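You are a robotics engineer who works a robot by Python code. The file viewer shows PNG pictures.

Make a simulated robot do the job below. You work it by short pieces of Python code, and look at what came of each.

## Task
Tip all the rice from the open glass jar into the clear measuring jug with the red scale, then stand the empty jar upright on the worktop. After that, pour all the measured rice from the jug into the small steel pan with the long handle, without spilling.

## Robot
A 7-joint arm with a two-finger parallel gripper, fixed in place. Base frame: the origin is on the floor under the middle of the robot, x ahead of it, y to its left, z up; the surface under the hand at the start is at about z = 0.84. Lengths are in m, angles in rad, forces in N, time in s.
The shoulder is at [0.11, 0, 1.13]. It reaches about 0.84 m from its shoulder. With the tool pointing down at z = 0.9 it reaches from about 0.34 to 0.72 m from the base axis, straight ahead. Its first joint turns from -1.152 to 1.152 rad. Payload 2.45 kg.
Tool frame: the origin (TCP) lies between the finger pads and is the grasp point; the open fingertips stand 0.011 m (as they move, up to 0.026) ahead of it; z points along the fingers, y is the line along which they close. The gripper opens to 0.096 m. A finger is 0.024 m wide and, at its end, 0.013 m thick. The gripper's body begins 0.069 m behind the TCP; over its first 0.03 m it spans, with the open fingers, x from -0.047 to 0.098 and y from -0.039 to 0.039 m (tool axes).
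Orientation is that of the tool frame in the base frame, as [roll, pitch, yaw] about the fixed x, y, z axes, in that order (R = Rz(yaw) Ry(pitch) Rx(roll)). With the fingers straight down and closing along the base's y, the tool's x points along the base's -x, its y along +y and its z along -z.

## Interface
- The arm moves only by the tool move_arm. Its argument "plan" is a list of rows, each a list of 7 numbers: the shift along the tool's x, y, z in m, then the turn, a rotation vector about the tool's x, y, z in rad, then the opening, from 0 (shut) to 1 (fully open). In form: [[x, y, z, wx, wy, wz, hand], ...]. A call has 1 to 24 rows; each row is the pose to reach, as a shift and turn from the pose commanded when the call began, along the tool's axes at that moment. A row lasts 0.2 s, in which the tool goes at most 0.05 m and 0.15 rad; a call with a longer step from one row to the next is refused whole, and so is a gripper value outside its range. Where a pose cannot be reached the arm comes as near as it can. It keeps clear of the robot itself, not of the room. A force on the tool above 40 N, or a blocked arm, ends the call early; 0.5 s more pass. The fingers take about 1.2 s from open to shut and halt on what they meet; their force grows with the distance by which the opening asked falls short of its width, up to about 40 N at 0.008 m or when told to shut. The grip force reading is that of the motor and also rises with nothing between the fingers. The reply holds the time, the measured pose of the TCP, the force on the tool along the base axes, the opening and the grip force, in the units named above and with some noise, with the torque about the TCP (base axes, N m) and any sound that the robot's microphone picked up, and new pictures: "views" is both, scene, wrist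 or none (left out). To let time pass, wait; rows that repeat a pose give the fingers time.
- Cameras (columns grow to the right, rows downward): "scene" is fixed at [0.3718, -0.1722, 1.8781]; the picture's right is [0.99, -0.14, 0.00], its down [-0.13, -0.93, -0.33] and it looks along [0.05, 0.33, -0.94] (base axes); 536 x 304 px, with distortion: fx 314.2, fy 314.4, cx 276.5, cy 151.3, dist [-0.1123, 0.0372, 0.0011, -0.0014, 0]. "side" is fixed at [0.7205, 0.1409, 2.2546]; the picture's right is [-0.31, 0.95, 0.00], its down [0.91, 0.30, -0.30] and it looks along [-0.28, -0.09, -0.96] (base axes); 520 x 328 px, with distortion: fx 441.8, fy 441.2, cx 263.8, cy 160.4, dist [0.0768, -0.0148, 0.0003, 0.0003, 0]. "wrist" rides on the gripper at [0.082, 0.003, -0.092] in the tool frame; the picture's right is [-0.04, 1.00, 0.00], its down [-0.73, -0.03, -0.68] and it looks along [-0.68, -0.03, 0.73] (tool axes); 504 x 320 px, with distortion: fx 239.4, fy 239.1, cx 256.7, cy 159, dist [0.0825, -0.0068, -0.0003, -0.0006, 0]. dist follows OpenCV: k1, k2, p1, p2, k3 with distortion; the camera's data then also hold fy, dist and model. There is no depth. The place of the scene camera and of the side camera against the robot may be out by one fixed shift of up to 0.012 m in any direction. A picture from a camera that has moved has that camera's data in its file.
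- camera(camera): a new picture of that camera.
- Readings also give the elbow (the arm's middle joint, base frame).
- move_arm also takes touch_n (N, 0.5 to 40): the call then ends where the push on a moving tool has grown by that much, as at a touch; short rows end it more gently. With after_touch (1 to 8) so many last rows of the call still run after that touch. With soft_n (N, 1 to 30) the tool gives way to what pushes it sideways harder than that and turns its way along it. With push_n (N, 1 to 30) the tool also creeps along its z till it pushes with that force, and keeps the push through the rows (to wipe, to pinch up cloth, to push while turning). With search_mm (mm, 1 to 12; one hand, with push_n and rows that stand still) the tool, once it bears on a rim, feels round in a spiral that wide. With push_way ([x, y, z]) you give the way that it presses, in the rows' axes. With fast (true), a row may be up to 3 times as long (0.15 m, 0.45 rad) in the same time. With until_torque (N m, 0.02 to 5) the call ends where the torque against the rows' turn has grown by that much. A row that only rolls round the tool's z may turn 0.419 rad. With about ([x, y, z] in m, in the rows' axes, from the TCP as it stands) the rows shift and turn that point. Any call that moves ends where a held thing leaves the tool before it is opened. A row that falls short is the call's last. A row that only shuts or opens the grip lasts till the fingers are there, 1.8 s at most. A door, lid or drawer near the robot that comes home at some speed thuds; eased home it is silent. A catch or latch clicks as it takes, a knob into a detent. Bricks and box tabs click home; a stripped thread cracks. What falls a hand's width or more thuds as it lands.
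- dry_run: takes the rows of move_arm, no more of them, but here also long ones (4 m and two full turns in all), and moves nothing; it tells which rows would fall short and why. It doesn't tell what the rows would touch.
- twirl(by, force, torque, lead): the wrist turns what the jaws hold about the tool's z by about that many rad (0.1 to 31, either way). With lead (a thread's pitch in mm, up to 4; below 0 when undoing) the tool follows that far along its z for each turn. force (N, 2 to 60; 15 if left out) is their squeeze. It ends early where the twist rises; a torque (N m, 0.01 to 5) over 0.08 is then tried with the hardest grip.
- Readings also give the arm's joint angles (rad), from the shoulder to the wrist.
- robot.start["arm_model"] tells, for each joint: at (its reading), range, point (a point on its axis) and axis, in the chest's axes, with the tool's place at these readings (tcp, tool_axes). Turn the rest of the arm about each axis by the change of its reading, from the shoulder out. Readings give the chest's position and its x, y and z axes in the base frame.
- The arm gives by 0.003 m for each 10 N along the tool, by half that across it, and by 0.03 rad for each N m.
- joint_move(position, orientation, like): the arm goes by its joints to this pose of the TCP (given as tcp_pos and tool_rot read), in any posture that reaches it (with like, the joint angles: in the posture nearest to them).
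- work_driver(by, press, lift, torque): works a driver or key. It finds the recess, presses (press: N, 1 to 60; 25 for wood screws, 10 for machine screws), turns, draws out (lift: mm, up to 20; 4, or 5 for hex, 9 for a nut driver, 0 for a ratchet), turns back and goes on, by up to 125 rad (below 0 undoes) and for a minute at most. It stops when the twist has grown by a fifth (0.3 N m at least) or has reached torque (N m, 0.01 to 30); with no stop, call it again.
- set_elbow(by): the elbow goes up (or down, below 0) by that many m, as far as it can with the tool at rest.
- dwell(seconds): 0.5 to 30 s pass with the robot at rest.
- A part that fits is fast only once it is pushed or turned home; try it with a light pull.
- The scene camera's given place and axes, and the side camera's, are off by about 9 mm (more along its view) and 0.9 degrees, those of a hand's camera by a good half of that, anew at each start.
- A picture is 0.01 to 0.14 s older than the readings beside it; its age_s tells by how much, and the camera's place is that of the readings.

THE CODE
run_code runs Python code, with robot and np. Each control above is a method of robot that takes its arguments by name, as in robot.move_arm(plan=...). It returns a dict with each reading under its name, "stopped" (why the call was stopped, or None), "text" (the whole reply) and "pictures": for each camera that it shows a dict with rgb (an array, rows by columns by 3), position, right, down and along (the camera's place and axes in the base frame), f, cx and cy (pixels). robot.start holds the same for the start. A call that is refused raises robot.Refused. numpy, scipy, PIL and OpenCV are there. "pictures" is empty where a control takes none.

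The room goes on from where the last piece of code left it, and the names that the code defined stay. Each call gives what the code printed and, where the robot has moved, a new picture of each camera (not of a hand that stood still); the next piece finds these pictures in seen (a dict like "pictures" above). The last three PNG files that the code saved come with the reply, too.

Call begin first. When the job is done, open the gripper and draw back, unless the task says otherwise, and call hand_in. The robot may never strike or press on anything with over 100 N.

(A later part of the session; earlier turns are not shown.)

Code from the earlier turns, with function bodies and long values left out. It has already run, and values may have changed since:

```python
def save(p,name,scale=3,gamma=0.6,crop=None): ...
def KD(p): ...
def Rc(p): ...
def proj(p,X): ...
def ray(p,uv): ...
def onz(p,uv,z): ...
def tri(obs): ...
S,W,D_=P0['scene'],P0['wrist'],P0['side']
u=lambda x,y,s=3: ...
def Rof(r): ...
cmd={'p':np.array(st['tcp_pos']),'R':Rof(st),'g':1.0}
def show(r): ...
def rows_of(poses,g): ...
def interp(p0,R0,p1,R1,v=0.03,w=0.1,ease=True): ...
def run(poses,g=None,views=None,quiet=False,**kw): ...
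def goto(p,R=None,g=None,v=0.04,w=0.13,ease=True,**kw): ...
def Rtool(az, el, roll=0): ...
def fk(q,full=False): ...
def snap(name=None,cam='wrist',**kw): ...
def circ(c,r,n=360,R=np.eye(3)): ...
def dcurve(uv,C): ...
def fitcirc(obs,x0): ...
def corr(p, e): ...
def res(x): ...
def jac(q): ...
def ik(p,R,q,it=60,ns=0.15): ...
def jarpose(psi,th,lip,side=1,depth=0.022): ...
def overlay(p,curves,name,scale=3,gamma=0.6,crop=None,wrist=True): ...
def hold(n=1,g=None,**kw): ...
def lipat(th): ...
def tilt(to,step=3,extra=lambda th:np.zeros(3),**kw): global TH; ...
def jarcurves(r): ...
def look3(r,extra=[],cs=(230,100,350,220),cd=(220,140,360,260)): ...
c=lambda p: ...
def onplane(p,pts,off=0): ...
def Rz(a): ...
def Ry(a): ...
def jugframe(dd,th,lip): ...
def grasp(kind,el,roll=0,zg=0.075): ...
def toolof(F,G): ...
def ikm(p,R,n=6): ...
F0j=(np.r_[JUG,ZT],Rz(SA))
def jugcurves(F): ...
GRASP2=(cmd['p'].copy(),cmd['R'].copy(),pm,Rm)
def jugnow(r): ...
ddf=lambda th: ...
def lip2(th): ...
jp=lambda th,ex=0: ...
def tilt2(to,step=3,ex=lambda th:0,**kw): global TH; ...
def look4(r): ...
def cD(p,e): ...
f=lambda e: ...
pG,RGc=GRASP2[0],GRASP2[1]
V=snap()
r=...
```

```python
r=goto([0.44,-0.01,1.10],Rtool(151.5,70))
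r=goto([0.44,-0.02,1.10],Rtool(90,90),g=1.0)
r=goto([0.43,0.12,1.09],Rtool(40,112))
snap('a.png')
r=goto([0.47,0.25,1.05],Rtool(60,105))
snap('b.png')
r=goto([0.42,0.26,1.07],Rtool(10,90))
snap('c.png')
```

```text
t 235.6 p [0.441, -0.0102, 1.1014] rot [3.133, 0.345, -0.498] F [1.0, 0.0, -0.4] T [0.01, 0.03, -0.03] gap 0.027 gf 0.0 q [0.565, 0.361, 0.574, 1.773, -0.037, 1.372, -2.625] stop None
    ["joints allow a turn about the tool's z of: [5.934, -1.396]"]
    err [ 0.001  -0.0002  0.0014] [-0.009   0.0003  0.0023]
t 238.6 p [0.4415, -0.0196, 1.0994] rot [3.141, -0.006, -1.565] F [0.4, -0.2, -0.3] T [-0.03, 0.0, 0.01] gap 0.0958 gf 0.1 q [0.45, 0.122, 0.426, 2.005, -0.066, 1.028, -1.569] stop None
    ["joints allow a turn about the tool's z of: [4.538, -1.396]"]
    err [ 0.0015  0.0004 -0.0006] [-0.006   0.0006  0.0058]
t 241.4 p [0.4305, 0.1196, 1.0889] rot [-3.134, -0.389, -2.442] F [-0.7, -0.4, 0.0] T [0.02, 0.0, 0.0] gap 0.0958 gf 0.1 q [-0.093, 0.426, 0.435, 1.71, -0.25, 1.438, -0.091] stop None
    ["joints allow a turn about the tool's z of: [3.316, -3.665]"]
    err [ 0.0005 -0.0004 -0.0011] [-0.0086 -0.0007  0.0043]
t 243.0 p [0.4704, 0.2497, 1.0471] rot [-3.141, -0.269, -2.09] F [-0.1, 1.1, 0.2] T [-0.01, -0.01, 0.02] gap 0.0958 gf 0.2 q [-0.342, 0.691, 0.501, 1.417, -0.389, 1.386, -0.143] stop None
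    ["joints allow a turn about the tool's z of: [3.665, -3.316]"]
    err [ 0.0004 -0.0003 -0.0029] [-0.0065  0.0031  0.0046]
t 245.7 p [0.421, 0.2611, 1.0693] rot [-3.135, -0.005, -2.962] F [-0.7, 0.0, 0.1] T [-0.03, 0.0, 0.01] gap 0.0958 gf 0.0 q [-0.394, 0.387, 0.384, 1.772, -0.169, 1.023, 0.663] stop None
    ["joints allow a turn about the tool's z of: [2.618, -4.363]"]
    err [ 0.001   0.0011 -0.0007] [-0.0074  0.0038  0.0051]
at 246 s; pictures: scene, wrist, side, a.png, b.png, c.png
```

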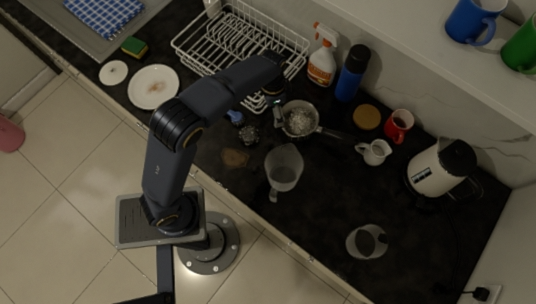

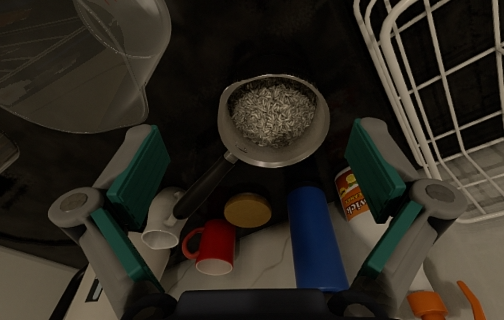

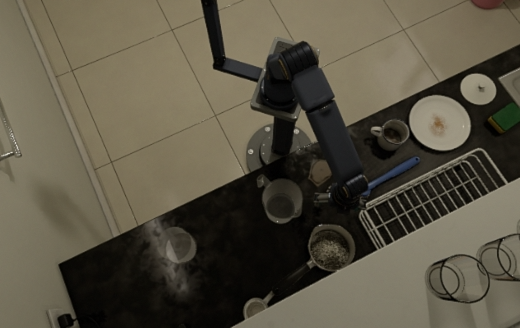

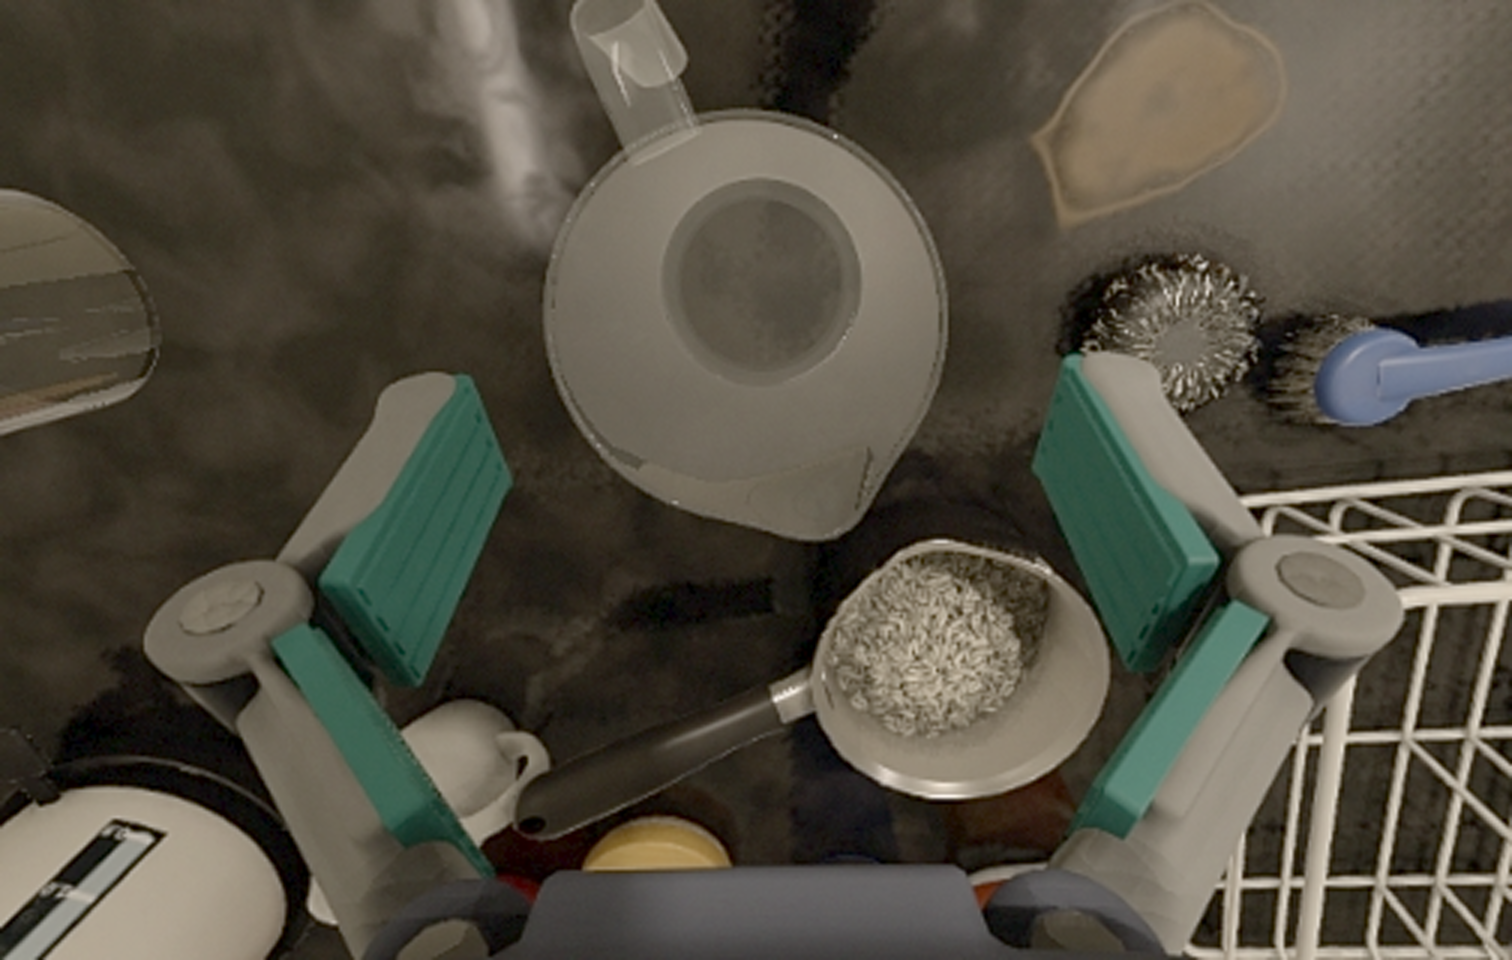

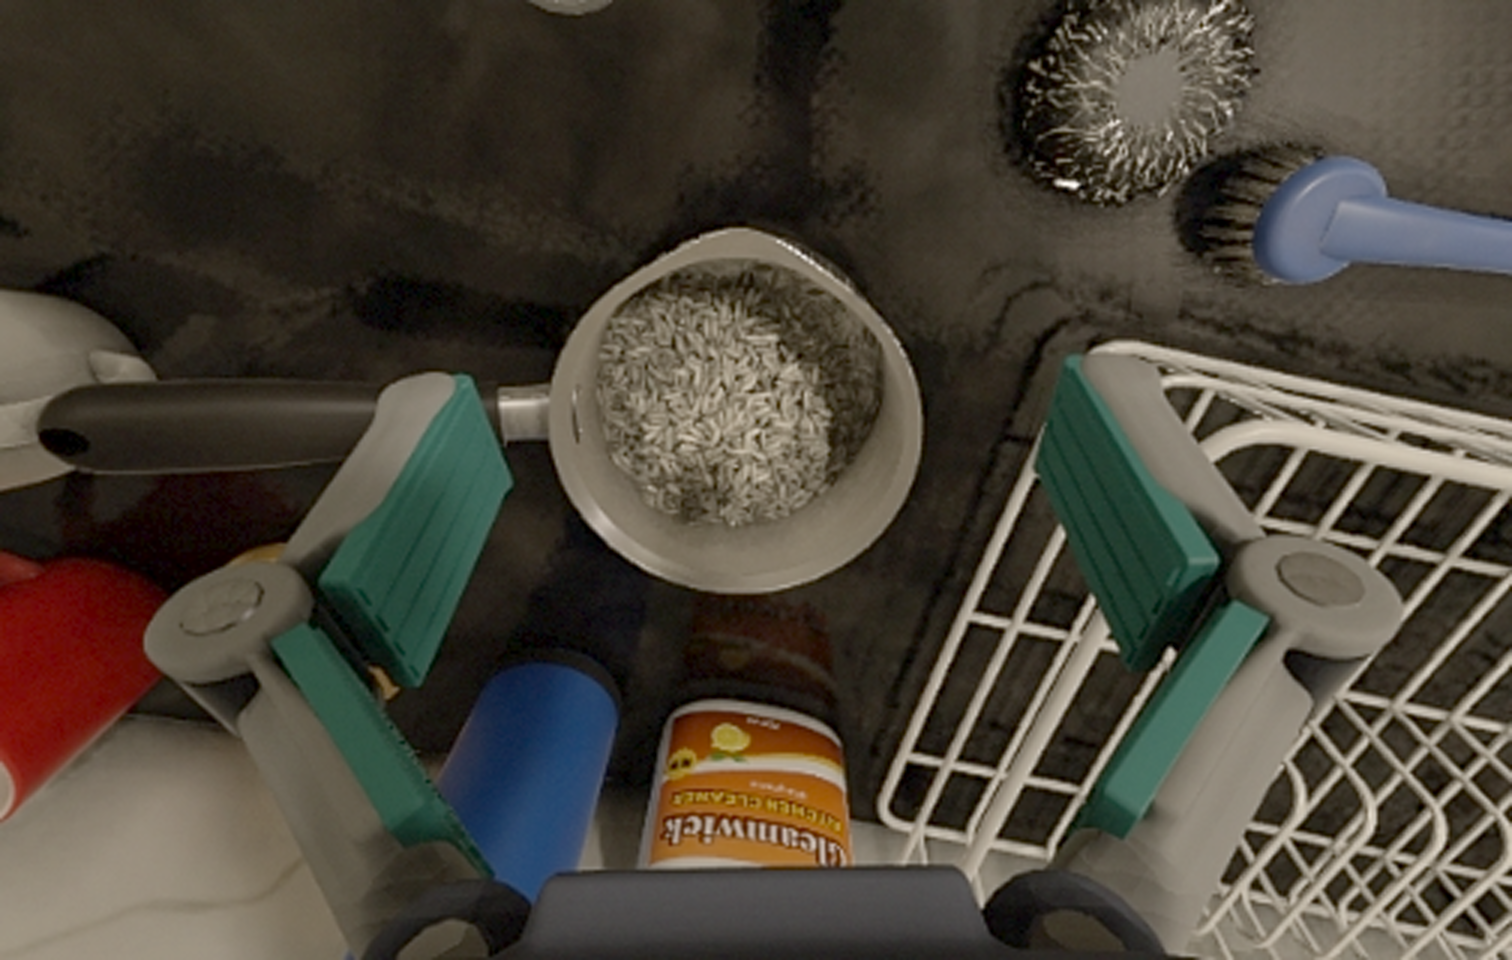

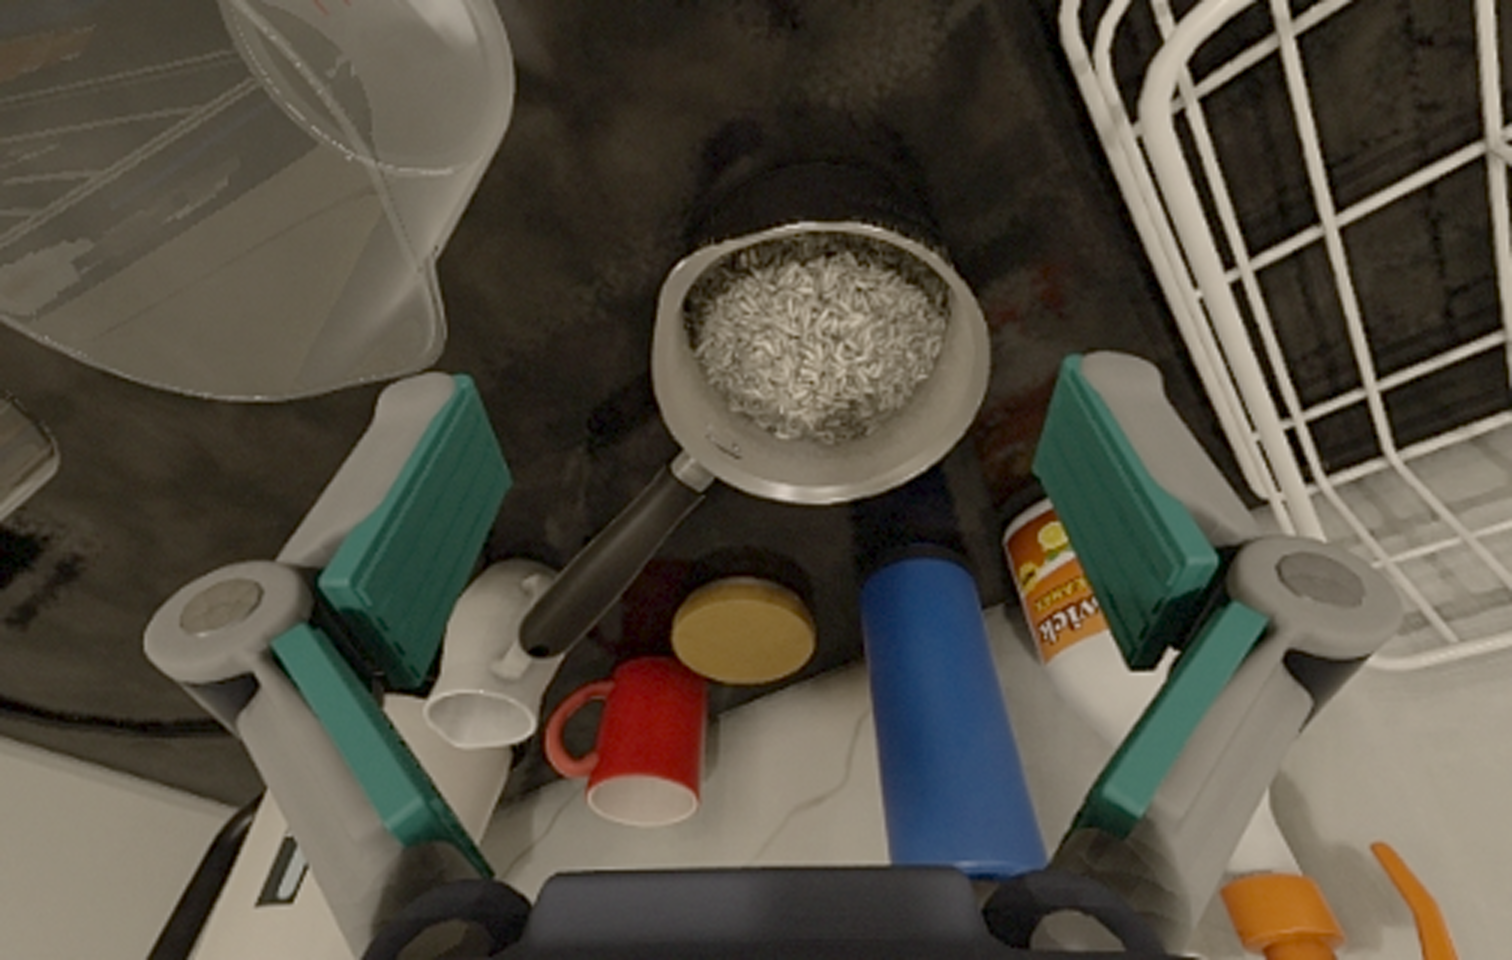

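```python
r=goto([0.37,0.20,1.18],Rtool(0,90))
r=goto([0.3833,0.2111,1.29],Rtool(0,90))
r=robot.dwell(seconds=2);show(r)
save(np.vstack([S['rgb'],snap(cam='scene')['rgb']]),'s.png',scale=2)
save(np.vstack([W['rgb'],snap()['rgb']]),'w.png',scale=2)
```

```text
t 247.4 p [0.3701, 0.2007, 1.1795] rot [-3.131, 0.0, -3.137] F [0.3, 0.1, -0.3] T [0.02, -0.03, 0.01] gap 0.0958 gf 0.0 q [-0.309, 0.03, 0.361, 1.826, -0.017, 1.293, 0.67] stop None
    ["joints allow a turn about the tool's z of: [2.269, -3.665]"]
    err [ 0.0001  0.0007 -0.0005] [-0.0106 -0.      0.0046]
t 248.9 p [0.3846, 0.2117, 1.2881] rot [-3.131, -0.002, -3.135] F [-0.1, -0.7, -0.5] T [-0.01, 0.0, 0.03] gap 0.0958 gf 0.1 q [-0.326, 0.089, 0.37, 1.395, -0.038, 1.672, 0.686] stop None
    ["joints allow a turn about the tool's z of: [2.269, -3.665]"]
    err [ 0.0013  0.0006 -0.0019] [-0.0106  0.002   0.0066]
t 250.9 p [0.3845, 0.2115, 1.2884] rot [-3.133, -0.002, -3.136] F [0.2, 0.6, -0.6] T [0.01, 0.04, -0.02] gap 0.0958 gf 0.0 q [-0.326, 0.087, 0.37, 1.395, -0.038, 1.672, 0.686] stop None
    ['mean force: [0.0, -0.23, -0.1]']
at 251 s; pictures: scene, wrist, side, s.png, w.png
```

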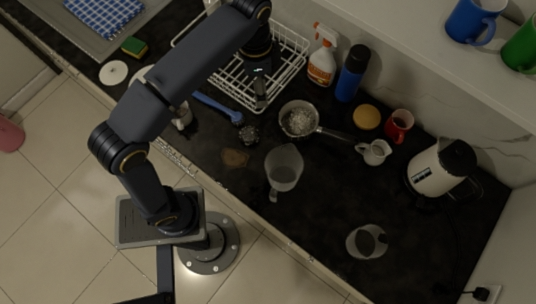

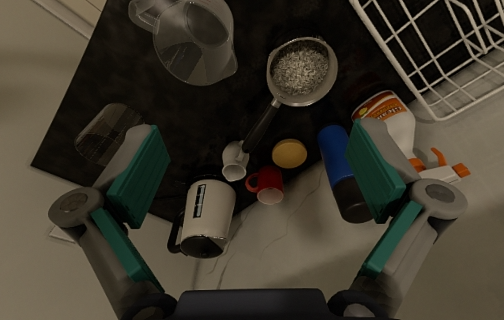

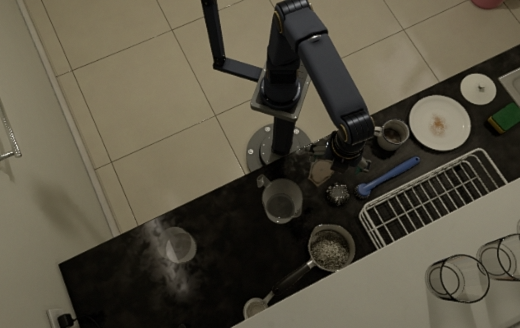

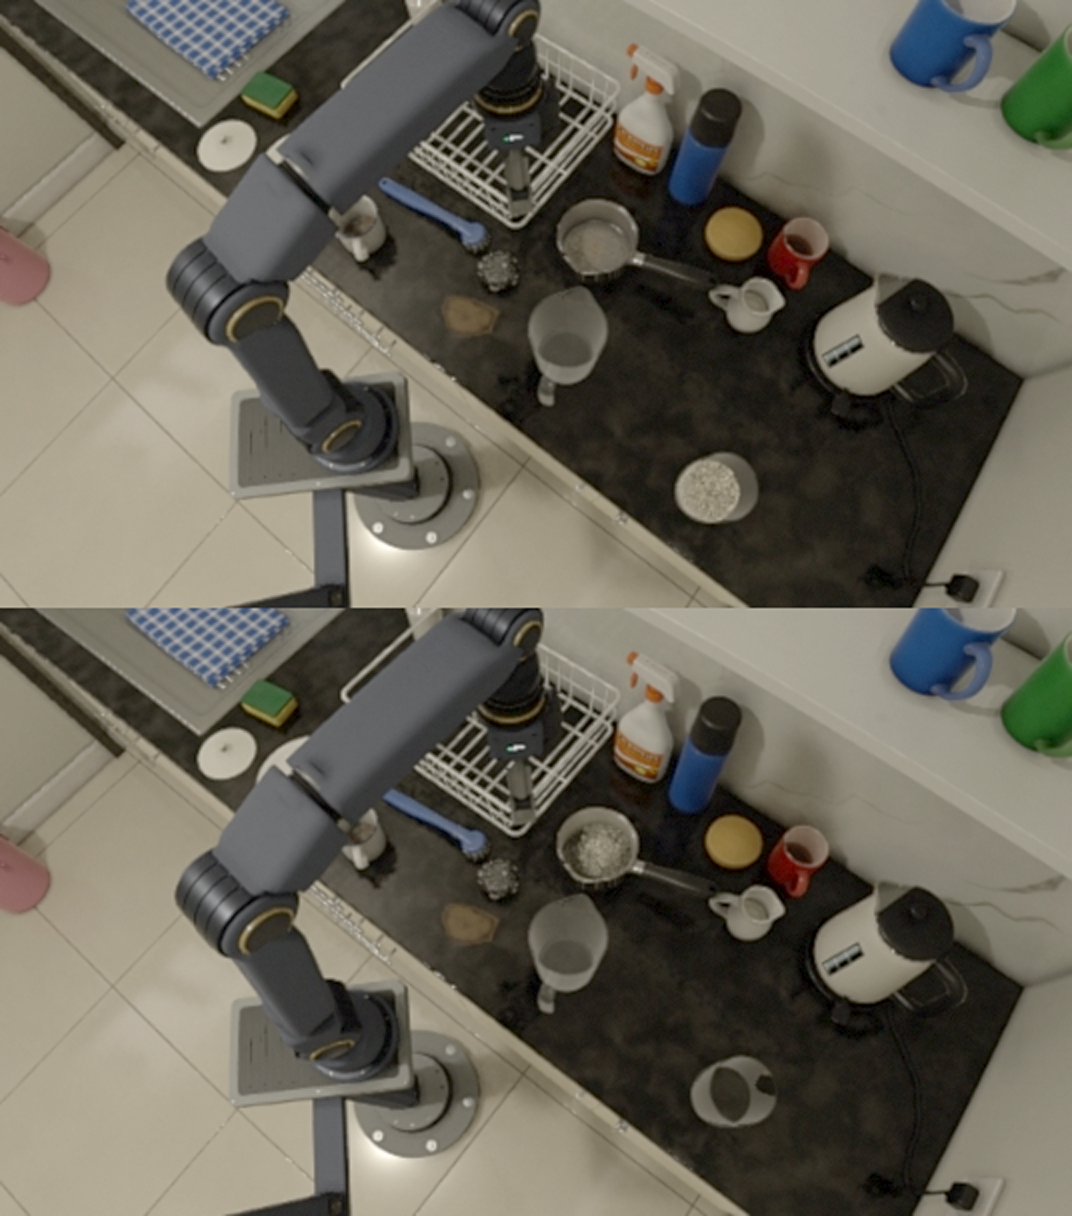

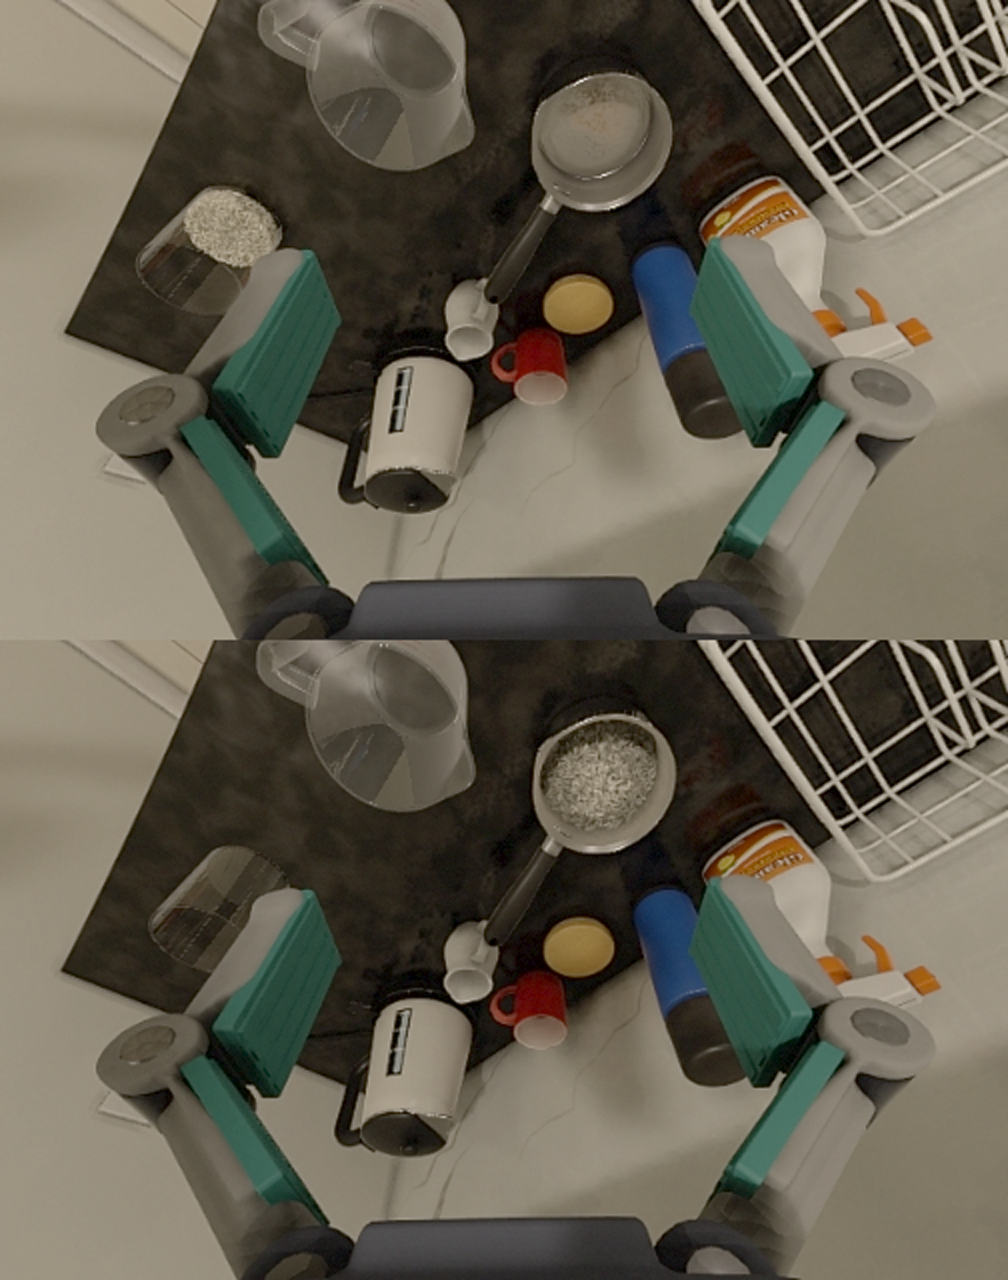

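Request:
hand_in()

```text
Handed in.
```

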